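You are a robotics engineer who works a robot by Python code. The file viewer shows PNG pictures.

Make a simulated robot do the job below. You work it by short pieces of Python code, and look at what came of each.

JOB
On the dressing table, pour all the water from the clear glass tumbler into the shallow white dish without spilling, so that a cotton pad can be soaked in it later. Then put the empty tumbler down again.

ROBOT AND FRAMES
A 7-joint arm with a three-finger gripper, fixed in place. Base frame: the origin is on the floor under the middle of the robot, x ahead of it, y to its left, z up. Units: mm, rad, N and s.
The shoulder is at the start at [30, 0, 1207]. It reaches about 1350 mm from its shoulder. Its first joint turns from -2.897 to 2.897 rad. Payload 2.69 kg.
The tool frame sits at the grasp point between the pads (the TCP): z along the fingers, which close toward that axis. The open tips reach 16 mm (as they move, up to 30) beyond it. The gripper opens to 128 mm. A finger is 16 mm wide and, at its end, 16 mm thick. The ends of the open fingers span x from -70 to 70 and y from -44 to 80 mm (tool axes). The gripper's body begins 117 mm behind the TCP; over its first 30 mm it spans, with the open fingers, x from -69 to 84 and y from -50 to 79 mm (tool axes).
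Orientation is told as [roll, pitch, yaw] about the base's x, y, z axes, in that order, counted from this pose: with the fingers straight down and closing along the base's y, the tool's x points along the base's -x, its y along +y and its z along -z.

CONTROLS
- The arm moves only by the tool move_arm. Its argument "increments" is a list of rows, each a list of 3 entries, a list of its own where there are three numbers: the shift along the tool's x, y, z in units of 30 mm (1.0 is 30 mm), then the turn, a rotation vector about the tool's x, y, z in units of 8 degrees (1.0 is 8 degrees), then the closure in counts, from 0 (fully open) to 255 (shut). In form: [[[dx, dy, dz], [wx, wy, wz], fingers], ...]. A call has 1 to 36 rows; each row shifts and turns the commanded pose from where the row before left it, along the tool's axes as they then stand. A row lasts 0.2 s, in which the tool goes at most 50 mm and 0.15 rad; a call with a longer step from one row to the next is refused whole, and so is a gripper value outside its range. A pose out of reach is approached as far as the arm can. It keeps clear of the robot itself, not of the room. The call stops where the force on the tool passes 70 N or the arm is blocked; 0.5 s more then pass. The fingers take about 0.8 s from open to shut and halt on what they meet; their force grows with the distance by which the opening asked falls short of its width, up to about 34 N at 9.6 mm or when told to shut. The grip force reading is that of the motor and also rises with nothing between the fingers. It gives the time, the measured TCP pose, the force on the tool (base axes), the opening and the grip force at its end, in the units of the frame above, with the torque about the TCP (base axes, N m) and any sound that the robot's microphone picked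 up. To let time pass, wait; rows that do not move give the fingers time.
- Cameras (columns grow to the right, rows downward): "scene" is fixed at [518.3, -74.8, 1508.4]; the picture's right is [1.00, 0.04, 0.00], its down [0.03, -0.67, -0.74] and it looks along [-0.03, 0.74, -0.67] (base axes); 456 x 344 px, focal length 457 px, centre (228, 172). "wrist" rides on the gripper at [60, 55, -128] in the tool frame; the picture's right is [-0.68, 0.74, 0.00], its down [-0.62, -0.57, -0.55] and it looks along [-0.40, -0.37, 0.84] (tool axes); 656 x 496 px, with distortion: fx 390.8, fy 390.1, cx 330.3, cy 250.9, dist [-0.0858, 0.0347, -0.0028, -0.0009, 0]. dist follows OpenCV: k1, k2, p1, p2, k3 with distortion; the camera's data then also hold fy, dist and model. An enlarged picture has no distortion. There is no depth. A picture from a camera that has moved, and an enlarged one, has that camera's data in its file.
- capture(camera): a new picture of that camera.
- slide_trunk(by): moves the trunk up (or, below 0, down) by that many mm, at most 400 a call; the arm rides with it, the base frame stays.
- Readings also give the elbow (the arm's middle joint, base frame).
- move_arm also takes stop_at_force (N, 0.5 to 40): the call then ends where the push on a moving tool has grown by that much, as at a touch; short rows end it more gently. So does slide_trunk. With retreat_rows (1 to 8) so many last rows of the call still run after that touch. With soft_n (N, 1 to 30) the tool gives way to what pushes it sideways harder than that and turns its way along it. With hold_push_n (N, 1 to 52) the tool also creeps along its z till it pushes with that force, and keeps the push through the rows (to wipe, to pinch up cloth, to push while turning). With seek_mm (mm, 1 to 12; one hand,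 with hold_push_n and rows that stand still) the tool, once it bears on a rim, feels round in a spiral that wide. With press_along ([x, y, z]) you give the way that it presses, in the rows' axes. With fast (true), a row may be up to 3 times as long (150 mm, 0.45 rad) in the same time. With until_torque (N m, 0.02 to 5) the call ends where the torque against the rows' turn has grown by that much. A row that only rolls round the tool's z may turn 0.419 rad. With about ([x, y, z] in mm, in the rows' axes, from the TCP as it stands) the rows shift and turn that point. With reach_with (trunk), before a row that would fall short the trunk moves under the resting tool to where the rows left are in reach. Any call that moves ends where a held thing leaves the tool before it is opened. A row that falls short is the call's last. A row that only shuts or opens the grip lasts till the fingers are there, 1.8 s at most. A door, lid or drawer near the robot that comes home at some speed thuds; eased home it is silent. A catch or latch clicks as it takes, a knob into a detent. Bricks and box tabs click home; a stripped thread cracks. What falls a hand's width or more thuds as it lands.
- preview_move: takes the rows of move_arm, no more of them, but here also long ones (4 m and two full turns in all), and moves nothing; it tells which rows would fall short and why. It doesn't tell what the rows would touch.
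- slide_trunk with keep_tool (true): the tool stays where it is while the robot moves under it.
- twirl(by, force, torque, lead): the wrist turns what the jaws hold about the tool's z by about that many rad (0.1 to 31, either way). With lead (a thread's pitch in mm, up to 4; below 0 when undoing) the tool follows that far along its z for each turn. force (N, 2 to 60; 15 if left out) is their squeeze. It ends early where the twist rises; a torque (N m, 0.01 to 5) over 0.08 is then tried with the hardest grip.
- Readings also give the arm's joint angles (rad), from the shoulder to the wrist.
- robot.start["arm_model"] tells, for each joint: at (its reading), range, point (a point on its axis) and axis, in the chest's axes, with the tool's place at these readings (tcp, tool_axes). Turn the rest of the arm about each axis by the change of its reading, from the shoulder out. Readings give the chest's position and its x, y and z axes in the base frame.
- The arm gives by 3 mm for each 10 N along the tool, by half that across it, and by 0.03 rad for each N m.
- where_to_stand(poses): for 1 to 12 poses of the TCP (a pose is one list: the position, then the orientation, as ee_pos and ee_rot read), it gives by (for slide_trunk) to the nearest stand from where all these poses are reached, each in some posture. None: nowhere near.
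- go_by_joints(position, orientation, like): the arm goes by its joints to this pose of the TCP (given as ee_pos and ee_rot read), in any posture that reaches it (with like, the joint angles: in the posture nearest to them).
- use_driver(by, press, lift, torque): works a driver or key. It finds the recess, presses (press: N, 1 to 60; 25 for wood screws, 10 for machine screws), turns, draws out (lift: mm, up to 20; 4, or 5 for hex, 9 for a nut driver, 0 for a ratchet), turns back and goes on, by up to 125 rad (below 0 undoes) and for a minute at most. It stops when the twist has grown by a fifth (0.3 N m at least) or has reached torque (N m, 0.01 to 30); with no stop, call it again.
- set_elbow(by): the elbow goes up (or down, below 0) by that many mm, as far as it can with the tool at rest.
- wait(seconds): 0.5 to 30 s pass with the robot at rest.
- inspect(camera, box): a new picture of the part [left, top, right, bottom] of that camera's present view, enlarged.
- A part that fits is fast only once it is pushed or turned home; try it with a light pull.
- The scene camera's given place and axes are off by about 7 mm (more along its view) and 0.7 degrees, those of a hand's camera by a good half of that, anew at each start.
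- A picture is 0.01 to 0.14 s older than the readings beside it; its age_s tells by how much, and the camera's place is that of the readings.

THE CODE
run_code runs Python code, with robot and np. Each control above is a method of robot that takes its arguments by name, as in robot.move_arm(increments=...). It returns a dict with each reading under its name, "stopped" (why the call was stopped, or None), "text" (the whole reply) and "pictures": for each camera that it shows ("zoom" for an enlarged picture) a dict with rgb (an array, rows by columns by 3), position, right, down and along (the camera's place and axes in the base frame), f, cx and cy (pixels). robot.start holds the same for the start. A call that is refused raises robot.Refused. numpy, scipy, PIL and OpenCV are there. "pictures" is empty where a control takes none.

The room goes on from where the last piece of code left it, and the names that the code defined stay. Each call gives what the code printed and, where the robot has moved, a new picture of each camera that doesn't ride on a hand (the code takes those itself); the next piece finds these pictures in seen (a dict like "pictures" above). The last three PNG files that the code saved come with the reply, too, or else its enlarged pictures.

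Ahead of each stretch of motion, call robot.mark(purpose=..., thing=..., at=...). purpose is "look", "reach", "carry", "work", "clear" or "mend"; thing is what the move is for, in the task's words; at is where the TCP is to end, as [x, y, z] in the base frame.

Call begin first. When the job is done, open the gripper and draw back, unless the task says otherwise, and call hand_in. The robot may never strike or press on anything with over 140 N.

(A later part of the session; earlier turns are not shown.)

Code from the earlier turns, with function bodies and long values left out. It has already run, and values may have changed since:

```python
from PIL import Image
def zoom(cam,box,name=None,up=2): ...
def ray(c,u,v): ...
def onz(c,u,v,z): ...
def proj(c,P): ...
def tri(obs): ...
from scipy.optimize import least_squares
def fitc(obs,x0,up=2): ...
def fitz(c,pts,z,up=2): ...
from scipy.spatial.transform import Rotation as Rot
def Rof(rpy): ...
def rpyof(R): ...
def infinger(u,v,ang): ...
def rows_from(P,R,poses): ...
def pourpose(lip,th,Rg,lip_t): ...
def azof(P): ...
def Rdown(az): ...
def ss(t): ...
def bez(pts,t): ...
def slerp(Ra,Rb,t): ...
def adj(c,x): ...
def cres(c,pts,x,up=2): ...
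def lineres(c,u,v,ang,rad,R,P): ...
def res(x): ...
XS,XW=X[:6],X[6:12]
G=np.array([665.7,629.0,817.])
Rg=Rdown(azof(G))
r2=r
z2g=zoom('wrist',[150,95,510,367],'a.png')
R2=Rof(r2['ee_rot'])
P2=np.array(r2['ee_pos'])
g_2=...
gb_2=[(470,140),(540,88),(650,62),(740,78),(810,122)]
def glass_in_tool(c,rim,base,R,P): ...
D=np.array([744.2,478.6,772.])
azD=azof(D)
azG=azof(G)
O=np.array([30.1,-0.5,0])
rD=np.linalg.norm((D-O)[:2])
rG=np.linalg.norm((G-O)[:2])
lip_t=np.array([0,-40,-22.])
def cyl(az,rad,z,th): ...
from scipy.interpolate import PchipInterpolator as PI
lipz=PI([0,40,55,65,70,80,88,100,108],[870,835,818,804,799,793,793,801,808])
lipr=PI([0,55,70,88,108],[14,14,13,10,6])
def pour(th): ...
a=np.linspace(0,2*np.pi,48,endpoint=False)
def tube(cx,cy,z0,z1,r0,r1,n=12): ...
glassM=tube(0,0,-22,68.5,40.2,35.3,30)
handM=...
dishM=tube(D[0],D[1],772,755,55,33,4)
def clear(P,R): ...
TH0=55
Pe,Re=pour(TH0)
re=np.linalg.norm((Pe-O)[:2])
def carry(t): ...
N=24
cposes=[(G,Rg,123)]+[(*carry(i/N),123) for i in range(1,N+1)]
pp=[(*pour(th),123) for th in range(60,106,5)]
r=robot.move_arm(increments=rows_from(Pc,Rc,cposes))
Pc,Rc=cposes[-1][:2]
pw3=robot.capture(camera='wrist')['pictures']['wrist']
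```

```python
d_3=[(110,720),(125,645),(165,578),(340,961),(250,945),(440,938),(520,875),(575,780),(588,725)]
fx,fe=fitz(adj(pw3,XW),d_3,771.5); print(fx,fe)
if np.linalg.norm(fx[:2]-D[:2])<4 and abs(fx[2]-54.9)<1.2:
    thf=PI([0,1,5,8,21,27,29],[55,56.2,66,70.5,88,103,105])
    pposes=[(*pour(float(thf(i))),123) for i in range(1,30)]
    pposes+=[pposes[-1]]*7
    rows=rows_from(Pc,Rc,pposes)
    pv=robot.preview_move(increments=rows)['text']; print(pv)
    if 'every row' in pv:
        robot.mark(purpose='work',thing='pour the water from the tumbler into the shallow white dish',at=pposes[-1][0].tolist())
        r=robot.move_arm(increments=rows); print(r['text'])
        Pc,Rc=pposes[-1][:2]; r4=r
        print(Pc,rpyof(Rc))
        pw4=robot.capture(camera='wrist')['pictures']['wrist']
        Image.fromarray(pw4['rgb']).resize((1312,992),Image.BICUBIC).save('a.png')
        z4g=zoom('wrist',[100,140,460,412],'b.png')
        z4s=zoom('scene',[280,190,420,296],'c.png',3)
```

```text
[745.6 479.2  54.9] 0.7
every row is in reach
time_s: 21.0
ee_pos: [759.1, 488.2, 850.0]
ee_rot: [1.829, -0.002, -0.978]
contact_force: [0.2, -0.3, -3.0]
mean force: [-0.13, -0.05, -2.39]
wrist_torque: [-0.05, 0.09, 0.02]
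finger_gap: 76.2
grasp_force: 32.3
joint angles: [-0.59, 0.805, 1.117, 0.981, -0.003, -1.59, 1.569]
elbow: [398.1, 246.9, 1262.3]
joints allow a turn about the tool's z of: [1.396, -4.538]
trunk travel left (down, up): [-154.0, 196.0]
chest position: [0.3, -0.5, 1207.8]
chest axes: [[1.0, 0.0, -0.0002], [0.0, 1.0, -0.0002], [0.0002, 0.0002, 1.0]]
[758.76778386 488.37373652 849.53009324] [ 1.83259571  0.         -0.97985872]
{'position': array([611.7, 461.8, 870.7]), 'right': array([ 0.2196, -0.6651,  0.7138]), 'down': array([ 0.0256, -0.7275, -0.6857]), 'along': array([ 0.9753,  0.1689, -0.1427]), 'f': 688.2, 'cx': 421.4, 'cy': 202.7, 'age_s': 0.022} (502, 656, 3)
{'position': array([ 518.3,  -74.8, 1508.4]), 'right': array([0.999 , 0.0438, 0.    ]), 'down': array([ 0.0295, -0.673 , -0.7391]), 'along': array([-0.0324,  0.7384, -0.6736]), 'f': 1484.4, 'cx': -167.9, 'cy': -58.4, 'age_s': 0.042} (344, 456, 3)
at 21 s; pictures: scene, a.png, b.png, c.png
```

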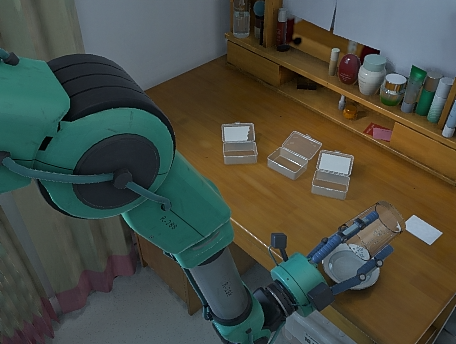

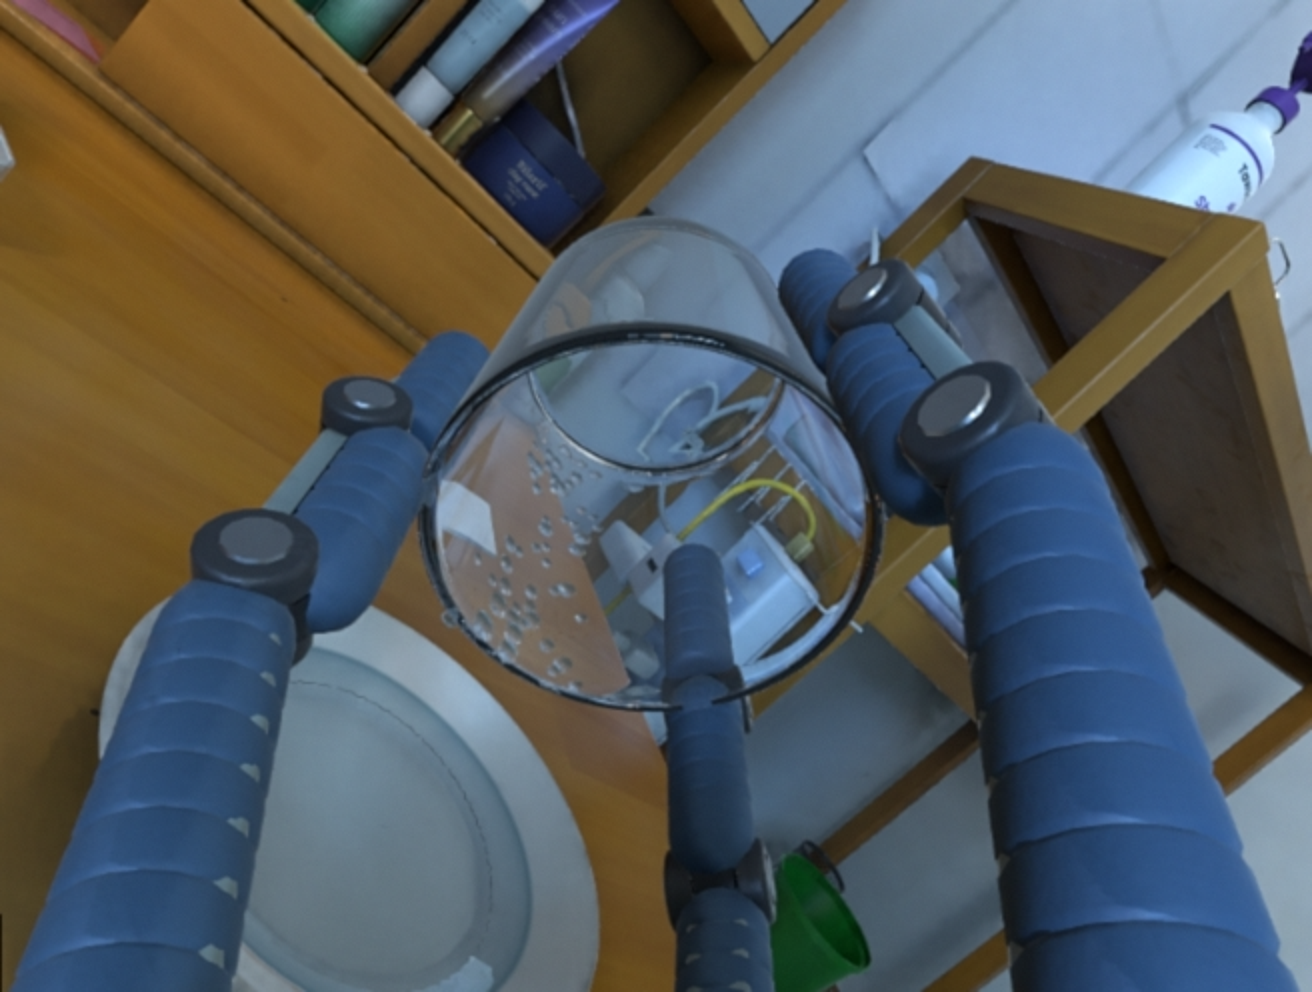

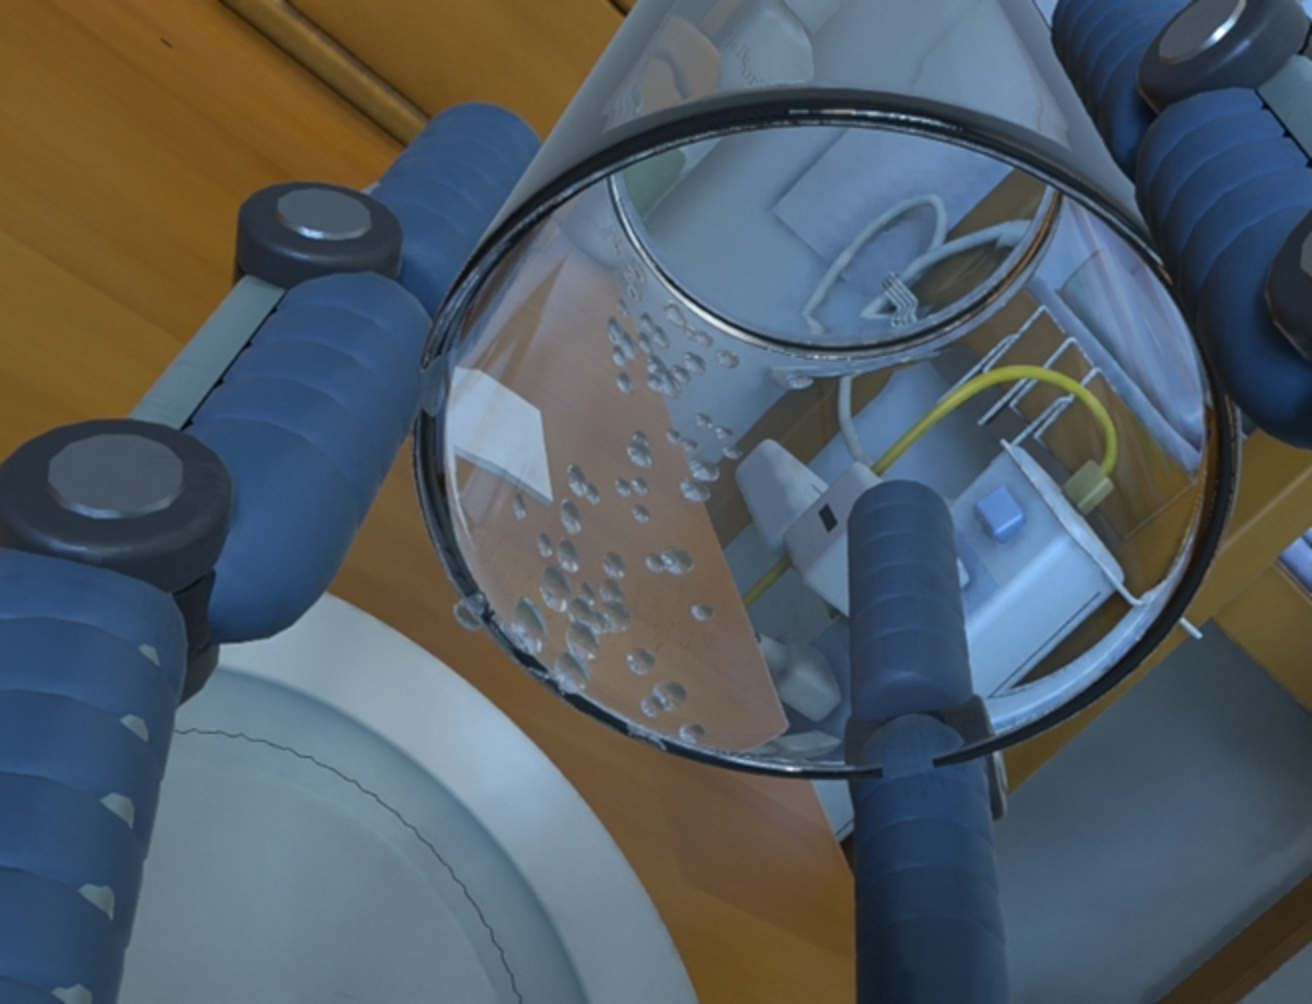

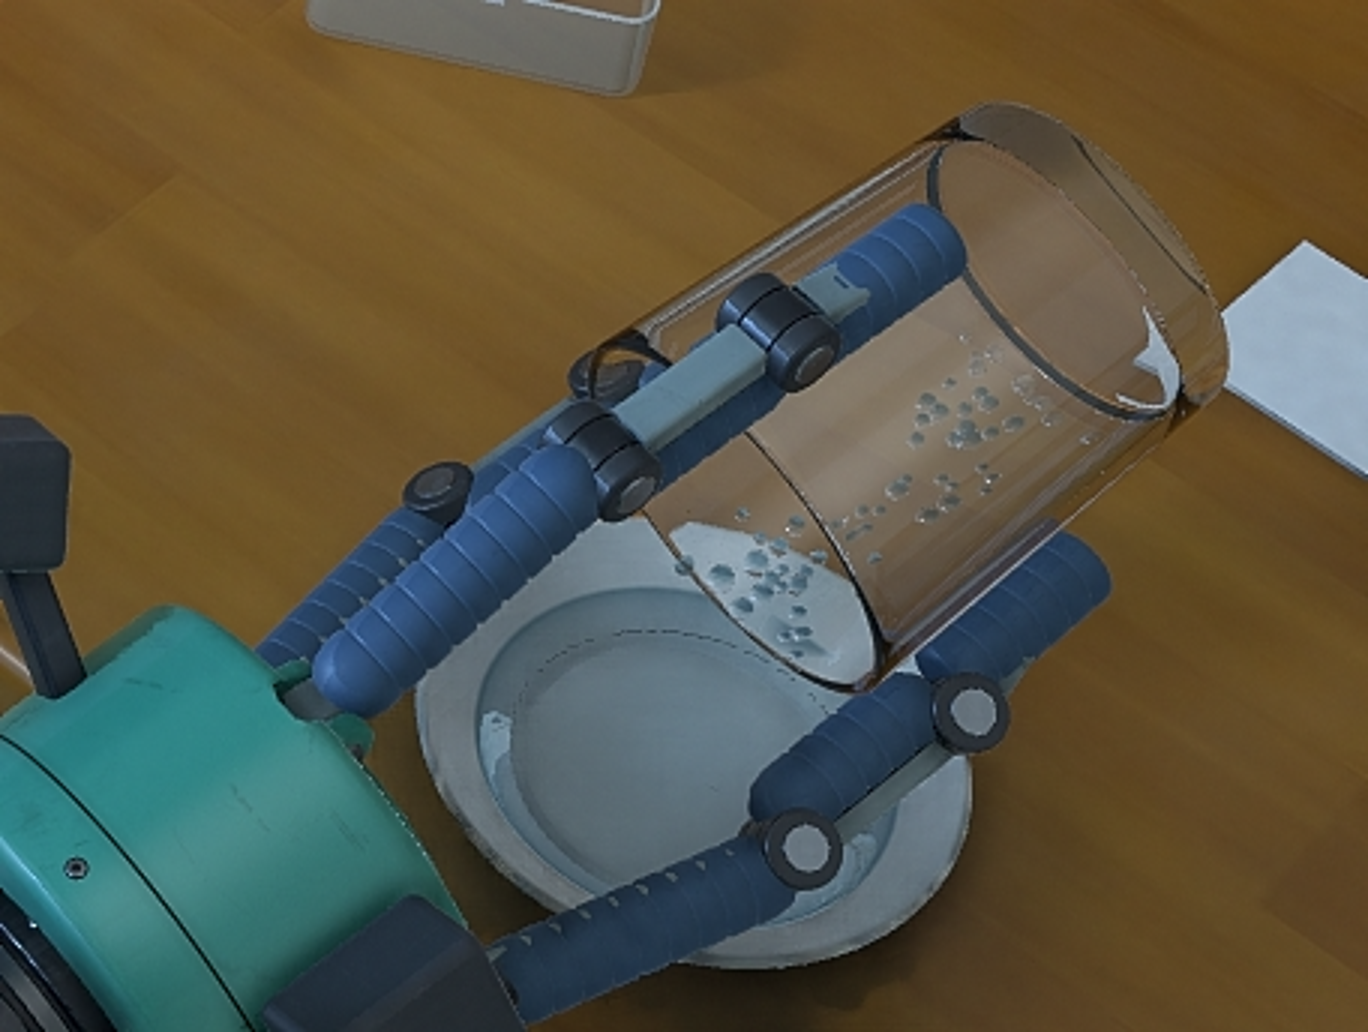

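```python
r_s=np.linalg.norm((Pc-O)[:2]); z_s=Pc[2]
def back(t):
    th=105*(1-ss(t/0.74)); u=ss((t-0.3)/0.58)
    z=float(PI([0,.04,.2,.4,.55,.72,.86,.96,1],[z_s,z_s+1,862,880,886,878,852,827,823])(t))
    rad=float(PI([0,.04,.28,.45,.88,1],[r_s,r_s+.7,898,897,rG,rG])(t))
    return cyl(azD+(azG-azD)*u,rad,z,th)
N=28
bposes=[(*back(i/N),123) for i in range(1,N+1)]
for P,R,g in bposes: print(P.round(0),np.degrees(np.arccos(np.clip(-R[2,2],-1,1))).round(0),clear(P,R))
rows=rows_from(Pc,Rc,bposes); print(max(np.linalg.norm(q[1])*np.radians(8) for q in rows))
print(robot.preview_move(increments=rows)['text'])
```

```text
[759. 489. 850.] 104.0 [57. 47. 24. 25.]
[761. 490. 852.] 102.0 [59. 48. 29. 29.]
[763. 491. 854.] 99.0 [62. 48. 37. 33.]
[767. 494. 857.] 95.0 [66. 49. 48. 39.]
[770. 496. 860.] 90.0 [71. 50. 62. 49.]
[773. 498. 863.] 84.0 [72. 51. 76. 55.]
[775. 499. 867.] 77.0 [68. 51. 77. 56.]
[776. 500. 870.] 70.0 [65. 50. 78. 57.]
[775. 500. 874.] 63.0 [62. 47. 80. 58.]
[773. 503. 877.] 55.0 [60. 42. 83. 60.]
[769. 509. 880.] 48.0 [58. 37. 85. 63.]
[763. 517. 882.] 40.0 [57. 35. 88. 67.]
[756. 526. 884.] 33.0 [58. 35. 92. 72.]
[748. 537. 885.] 26.0 [59. 36. 95. 79.]
[739. 549. 886.] 20.0 [61. 38. 99. 81.]
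[729. 561. 886.] 14.0 [ 62.  41. 101.  80.]
[719. 573. 885.] 9.0 [ 63.  44. 103.  80.]
[709. 584. 883.] 5.0 [ 63.  48. 103.  80.]
[699. 595. 881.] 2.0 [ 62.  54. 103.  81.]
[689. 605. 878.] 0.0 [ 61.  61. 101.  82.]
[681. 614. 875.] 0.0 [57. 68. 98. 83.]
[674. 621. 868.] 0.0 [51. 74. 91. 82.]
[669. 626. 861.] 0.0 [43. 78. 84. 80.]
[666. 628. 853.] 0.0 [35. 80. 76. 77.]
[666. 629. 843.] 0.0 [26. 80. 66. 71.]
[666. 629. 833.] 0.0 [16. 79. 56. 66.]
[666. 629. 826.] 0.0 [ 9. 79. 49. 62.]
[666. 629. 823.] 0.0 [ 6. 78. 46. 61.]
0.13277388051670622
every row is in reach
at 21 s; pictures: scene
```

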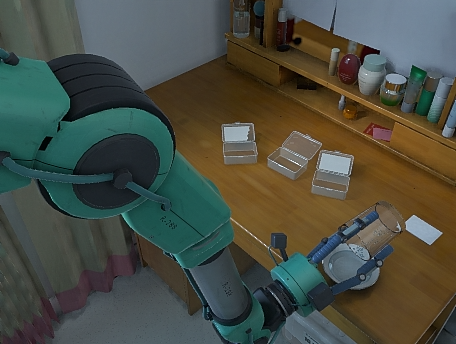

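```python
robot.mark(purpose='carry',thing='empty tumbler',at=G.tolist())
r=robot.move_arm(increments=rows); print(r['text'])
Pc,Rc=bposes[-1][:2]
if r['stopped'] is None and np.linalg.norm(np.array(r['ee_pos'])-Pc)<4:
    r=robot.move_arm(increments=[[[0,0,d/30],[0,0,0],123] for d in (2,2,1.2,1,.8,.7,.6)],stop_at_force=3); print(r['text'])
r5=r
z5s=zoom('scene',[240,130,380,236],'b.png',3)
```

```text
time_s: 27.0
ee_pos: [666.2, 629.2, 824.0]
ee_rot: [-0.001, -0.001, -0.793]
contact_force: [0.1, -0.1, -3.4]
wrist_torque: [0.0, -0.01, 0.01]
finger_gap: 76.2
grasp_force: 32.8
joint angles: [-0.78, 0.857, 0.471, 0.976, 0.0, 0.838, 1.574]
elbow: [374.2, 343.8, 1409.5]
joints allow a turn about the tool's z of: [1.396, -4.538]
trunk travel left (down, up): [-154.0, 196.0]
chest position: [0.4, -0.5, 1207.8]
chest axes: [[1.0, 0.0, -0.0003], [0.0, 1.0, -0.0002], [0.0003, 0.0002, 1.0]]
time_s: 28.9
ee_pos: [664.9, 629.7, 818.0]
ee_rot: [-0.003, 0.001, -0.793]
contact_force: [1.2, -0.4, -1.8]
wrist_torque: [-0.04, 0.05, -0.01]
finger_gap: 76.2
grasp_force: 32.7
joint angles: [-0.78, 0.864, 0.471, 0.972, 0.002, 0.836, 1.573]
elbow: [377.8, 343.1, 1408.8]
joints allow a turn about the tool's z of: [1.396, -4.538]
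trunk travel left (down, up): [-154.0, 196.0]
chest position: [0.3, -0.4, 1207.8]
chest axes: [[1.0, 0.0, -0.0002], [0.0, 1.0, -0.0002], [0.0002, 0.0002, 1.0]]
stopped in row 7: the force on the tool changed by as much as was asked; the commanded pose now lies on the row's line, as far along as the tool got
{'position': array([ 518.3,  -74.8, 1508.4]), 'right': array([0.999 , 0.0438, 0.    ]), 'down': array([ 0.0295, -0.673 , -0.7391]), 'along': array([-0.0324,  0.7384, -0.6736]), 'f': 1484.4, 'cx': -38.1, 'cy': 136.3, 'age_s': 0.026} (344, 456, 3)
at 29 s; pictures: scene, b.png
```

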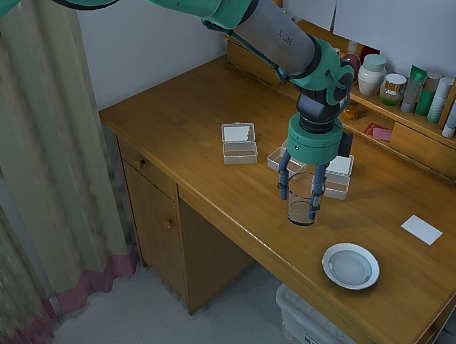

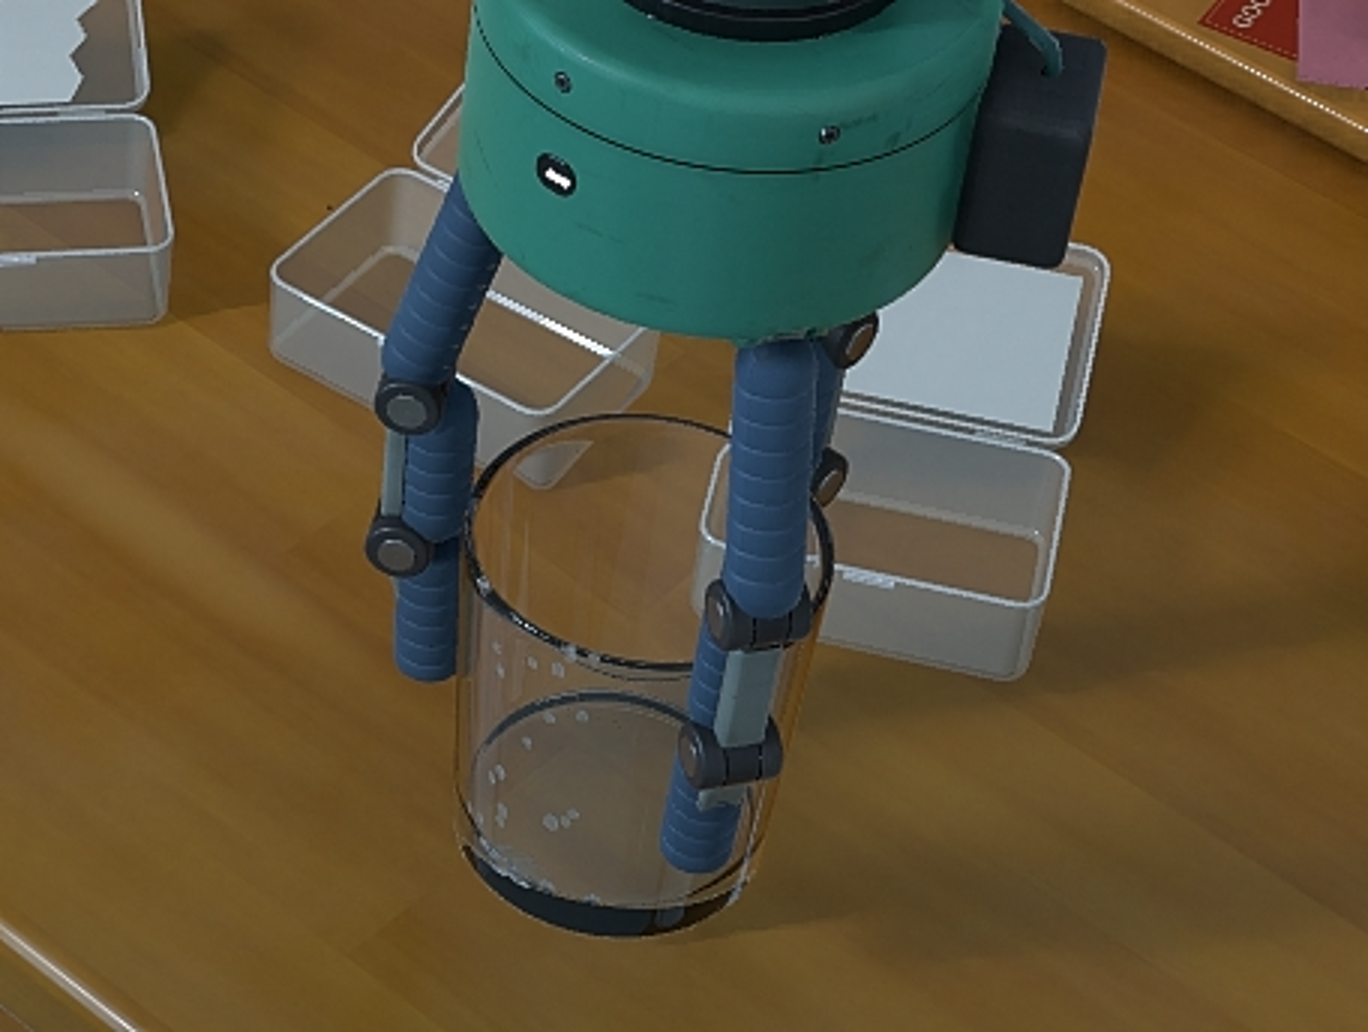

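```python
Pc=np.array(r5['ee_pos']); E=Pc+np.array([-45,-45,150.])
N=10
poses=[(Pc,Rc,g) for g in (92,60,36)]+[(bez([Pc,Pc+[0,0,80],Pc+[0,0,120],E],ss(i/N)),Rc,round(36*(1-ss(i/N)))) for i in range(1,N+1)]
robot.mark(purpose='clear',thing='empty tumbler',at=E.tolist())
r=robot.move_arm(increments=rows_from(Pc,Rc,poses)); print(r['text'])
pw6=robot.capture(camera='wrist')['pictures']['wrist']
Image.fromarray(pw6['rgb']).resize((1312,992),Image.BICUBIC).save('a.png')
z6=zoom('scene',[240,155,430,299],'b.png',3)
z6d=zoom('scene',[296,226,406,309],'c.png',3)
```

```text
time_s: 33.0
ee_pos: [621.2, 584.1, 968.1]
ee_rot: [0.002, 0.002, -0.788]
contact_force: [0.1, -0.4, 0.8]
wrist_torque: [0.03, 0.02, -0.01]
finger_gap: 127.0
grasp_force: 0.1
joint angles: [-0.78, 0.562, 0.501, 1.197, 0.002, 0.881, 1.567]
elbow: [321.6, 290.6, 1537.2]
joints allow a turn about the tool's z of: [1.396, -4.538]
trunk travel left (down, up): [-154.0, 196.0]
chest position: [0.2, -0.4, 1207.8]
chest axes: [[1.0, 0.0, -0.0001], [0.0, 1.0, -0.0002], [0.0001, 0.0002, 1.0]]
{'position': array([ 518.3,  -74.8, 1508.4]), 'right': array([0.999 , 0.0438, 0.    ]), 'down': array([ 0.0295, -0.673 , -0.7391]), 'along': array([-0.0324,  0.7384, -0.6736]), 'f': 1092.7, 'cx': -27.6, 'cy': 40.6, 'age_s': 0.041} (344, 456, 3)
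{'position': array([ 518.3,  -74.8, 1508.4]), 'right': array([0.999 , 0.0438, 0.    ]), 'down': array([ 0.0295, -0.673 , -0.7391]), 'along': array([-0.0324,  0.7384, -0.6736]), 'f': 1895.7, 'cx': -281.8, 'cy': -223.8, 'age_s': 0.041} (344, 456, 3)
at 33 s; pictures: scene, a.png, b.png, c.png
```

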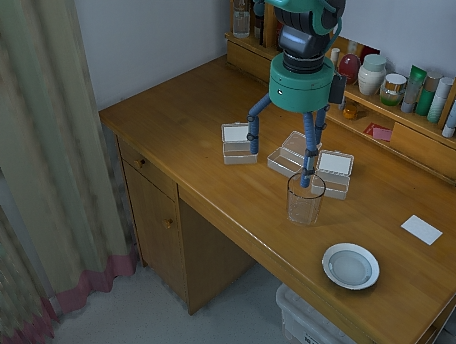

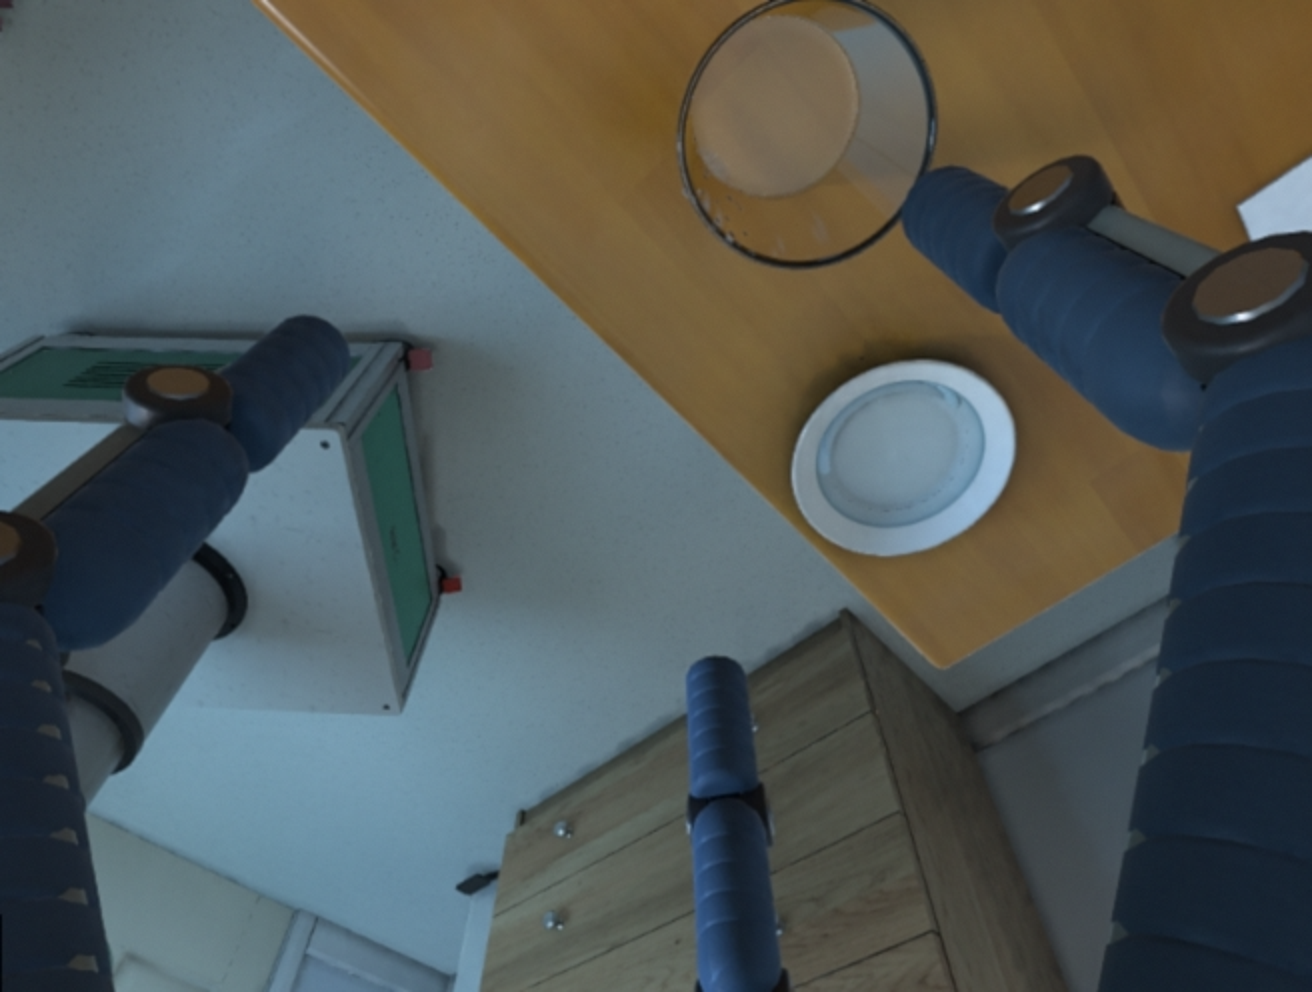

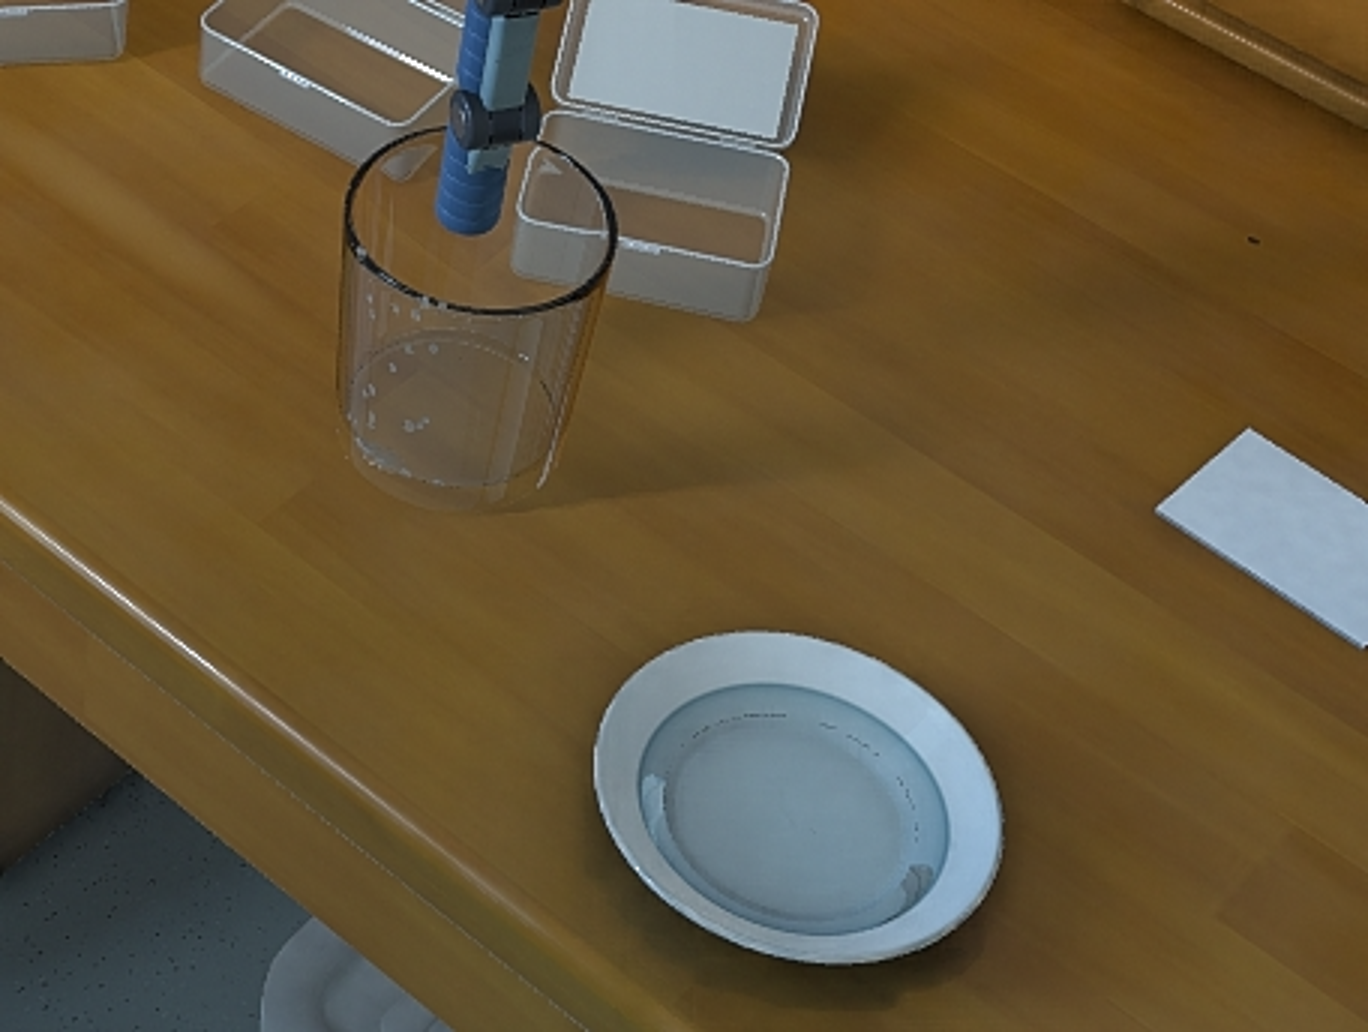

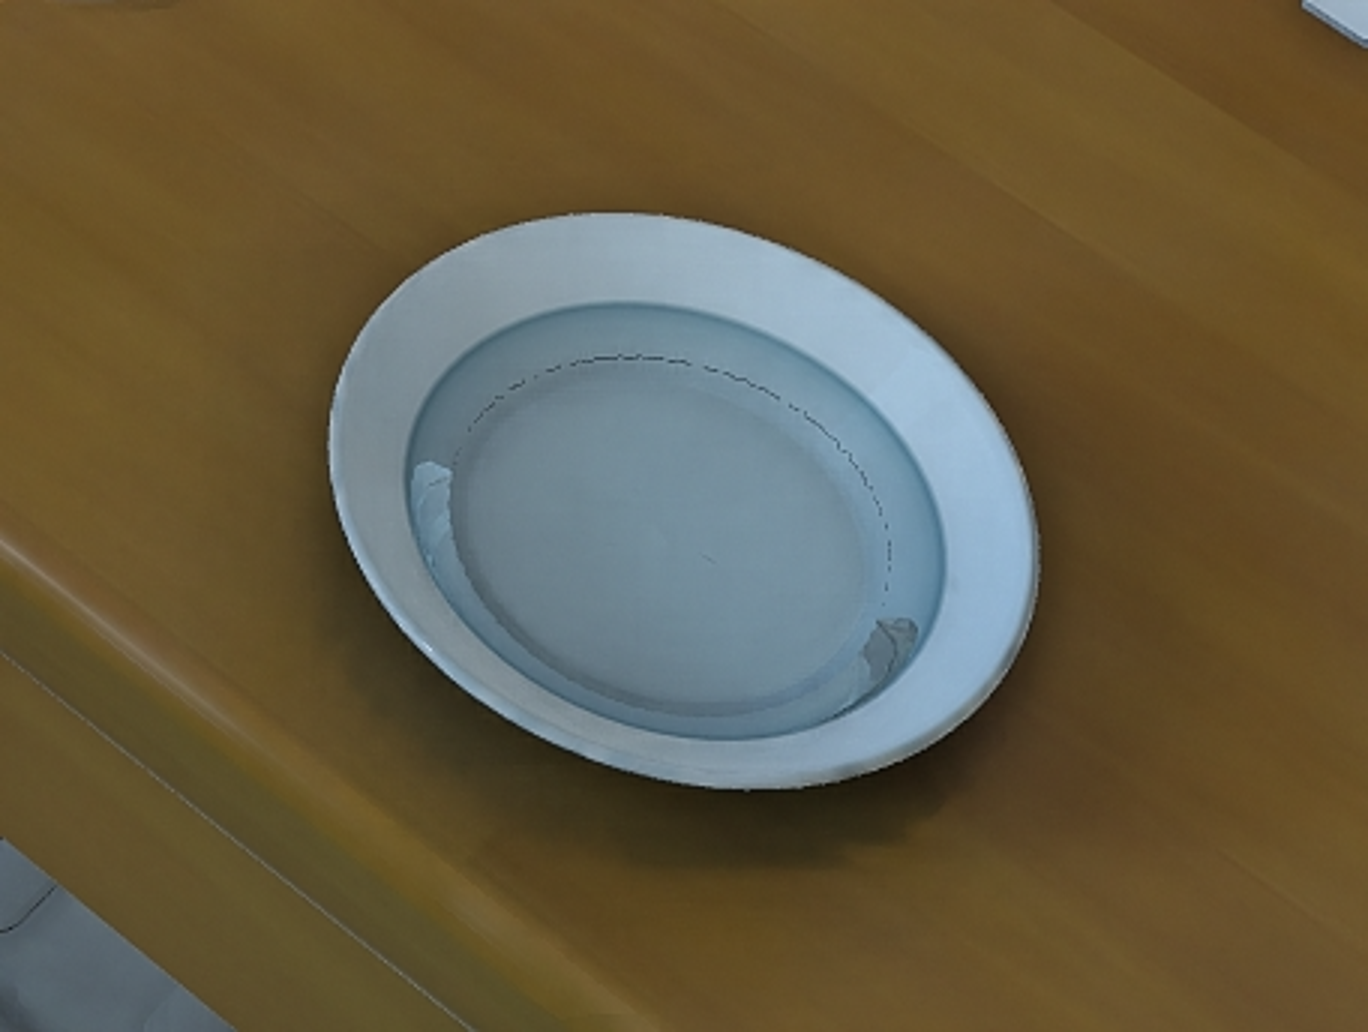

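Request:
hand_in()

```text
Handed in.
```

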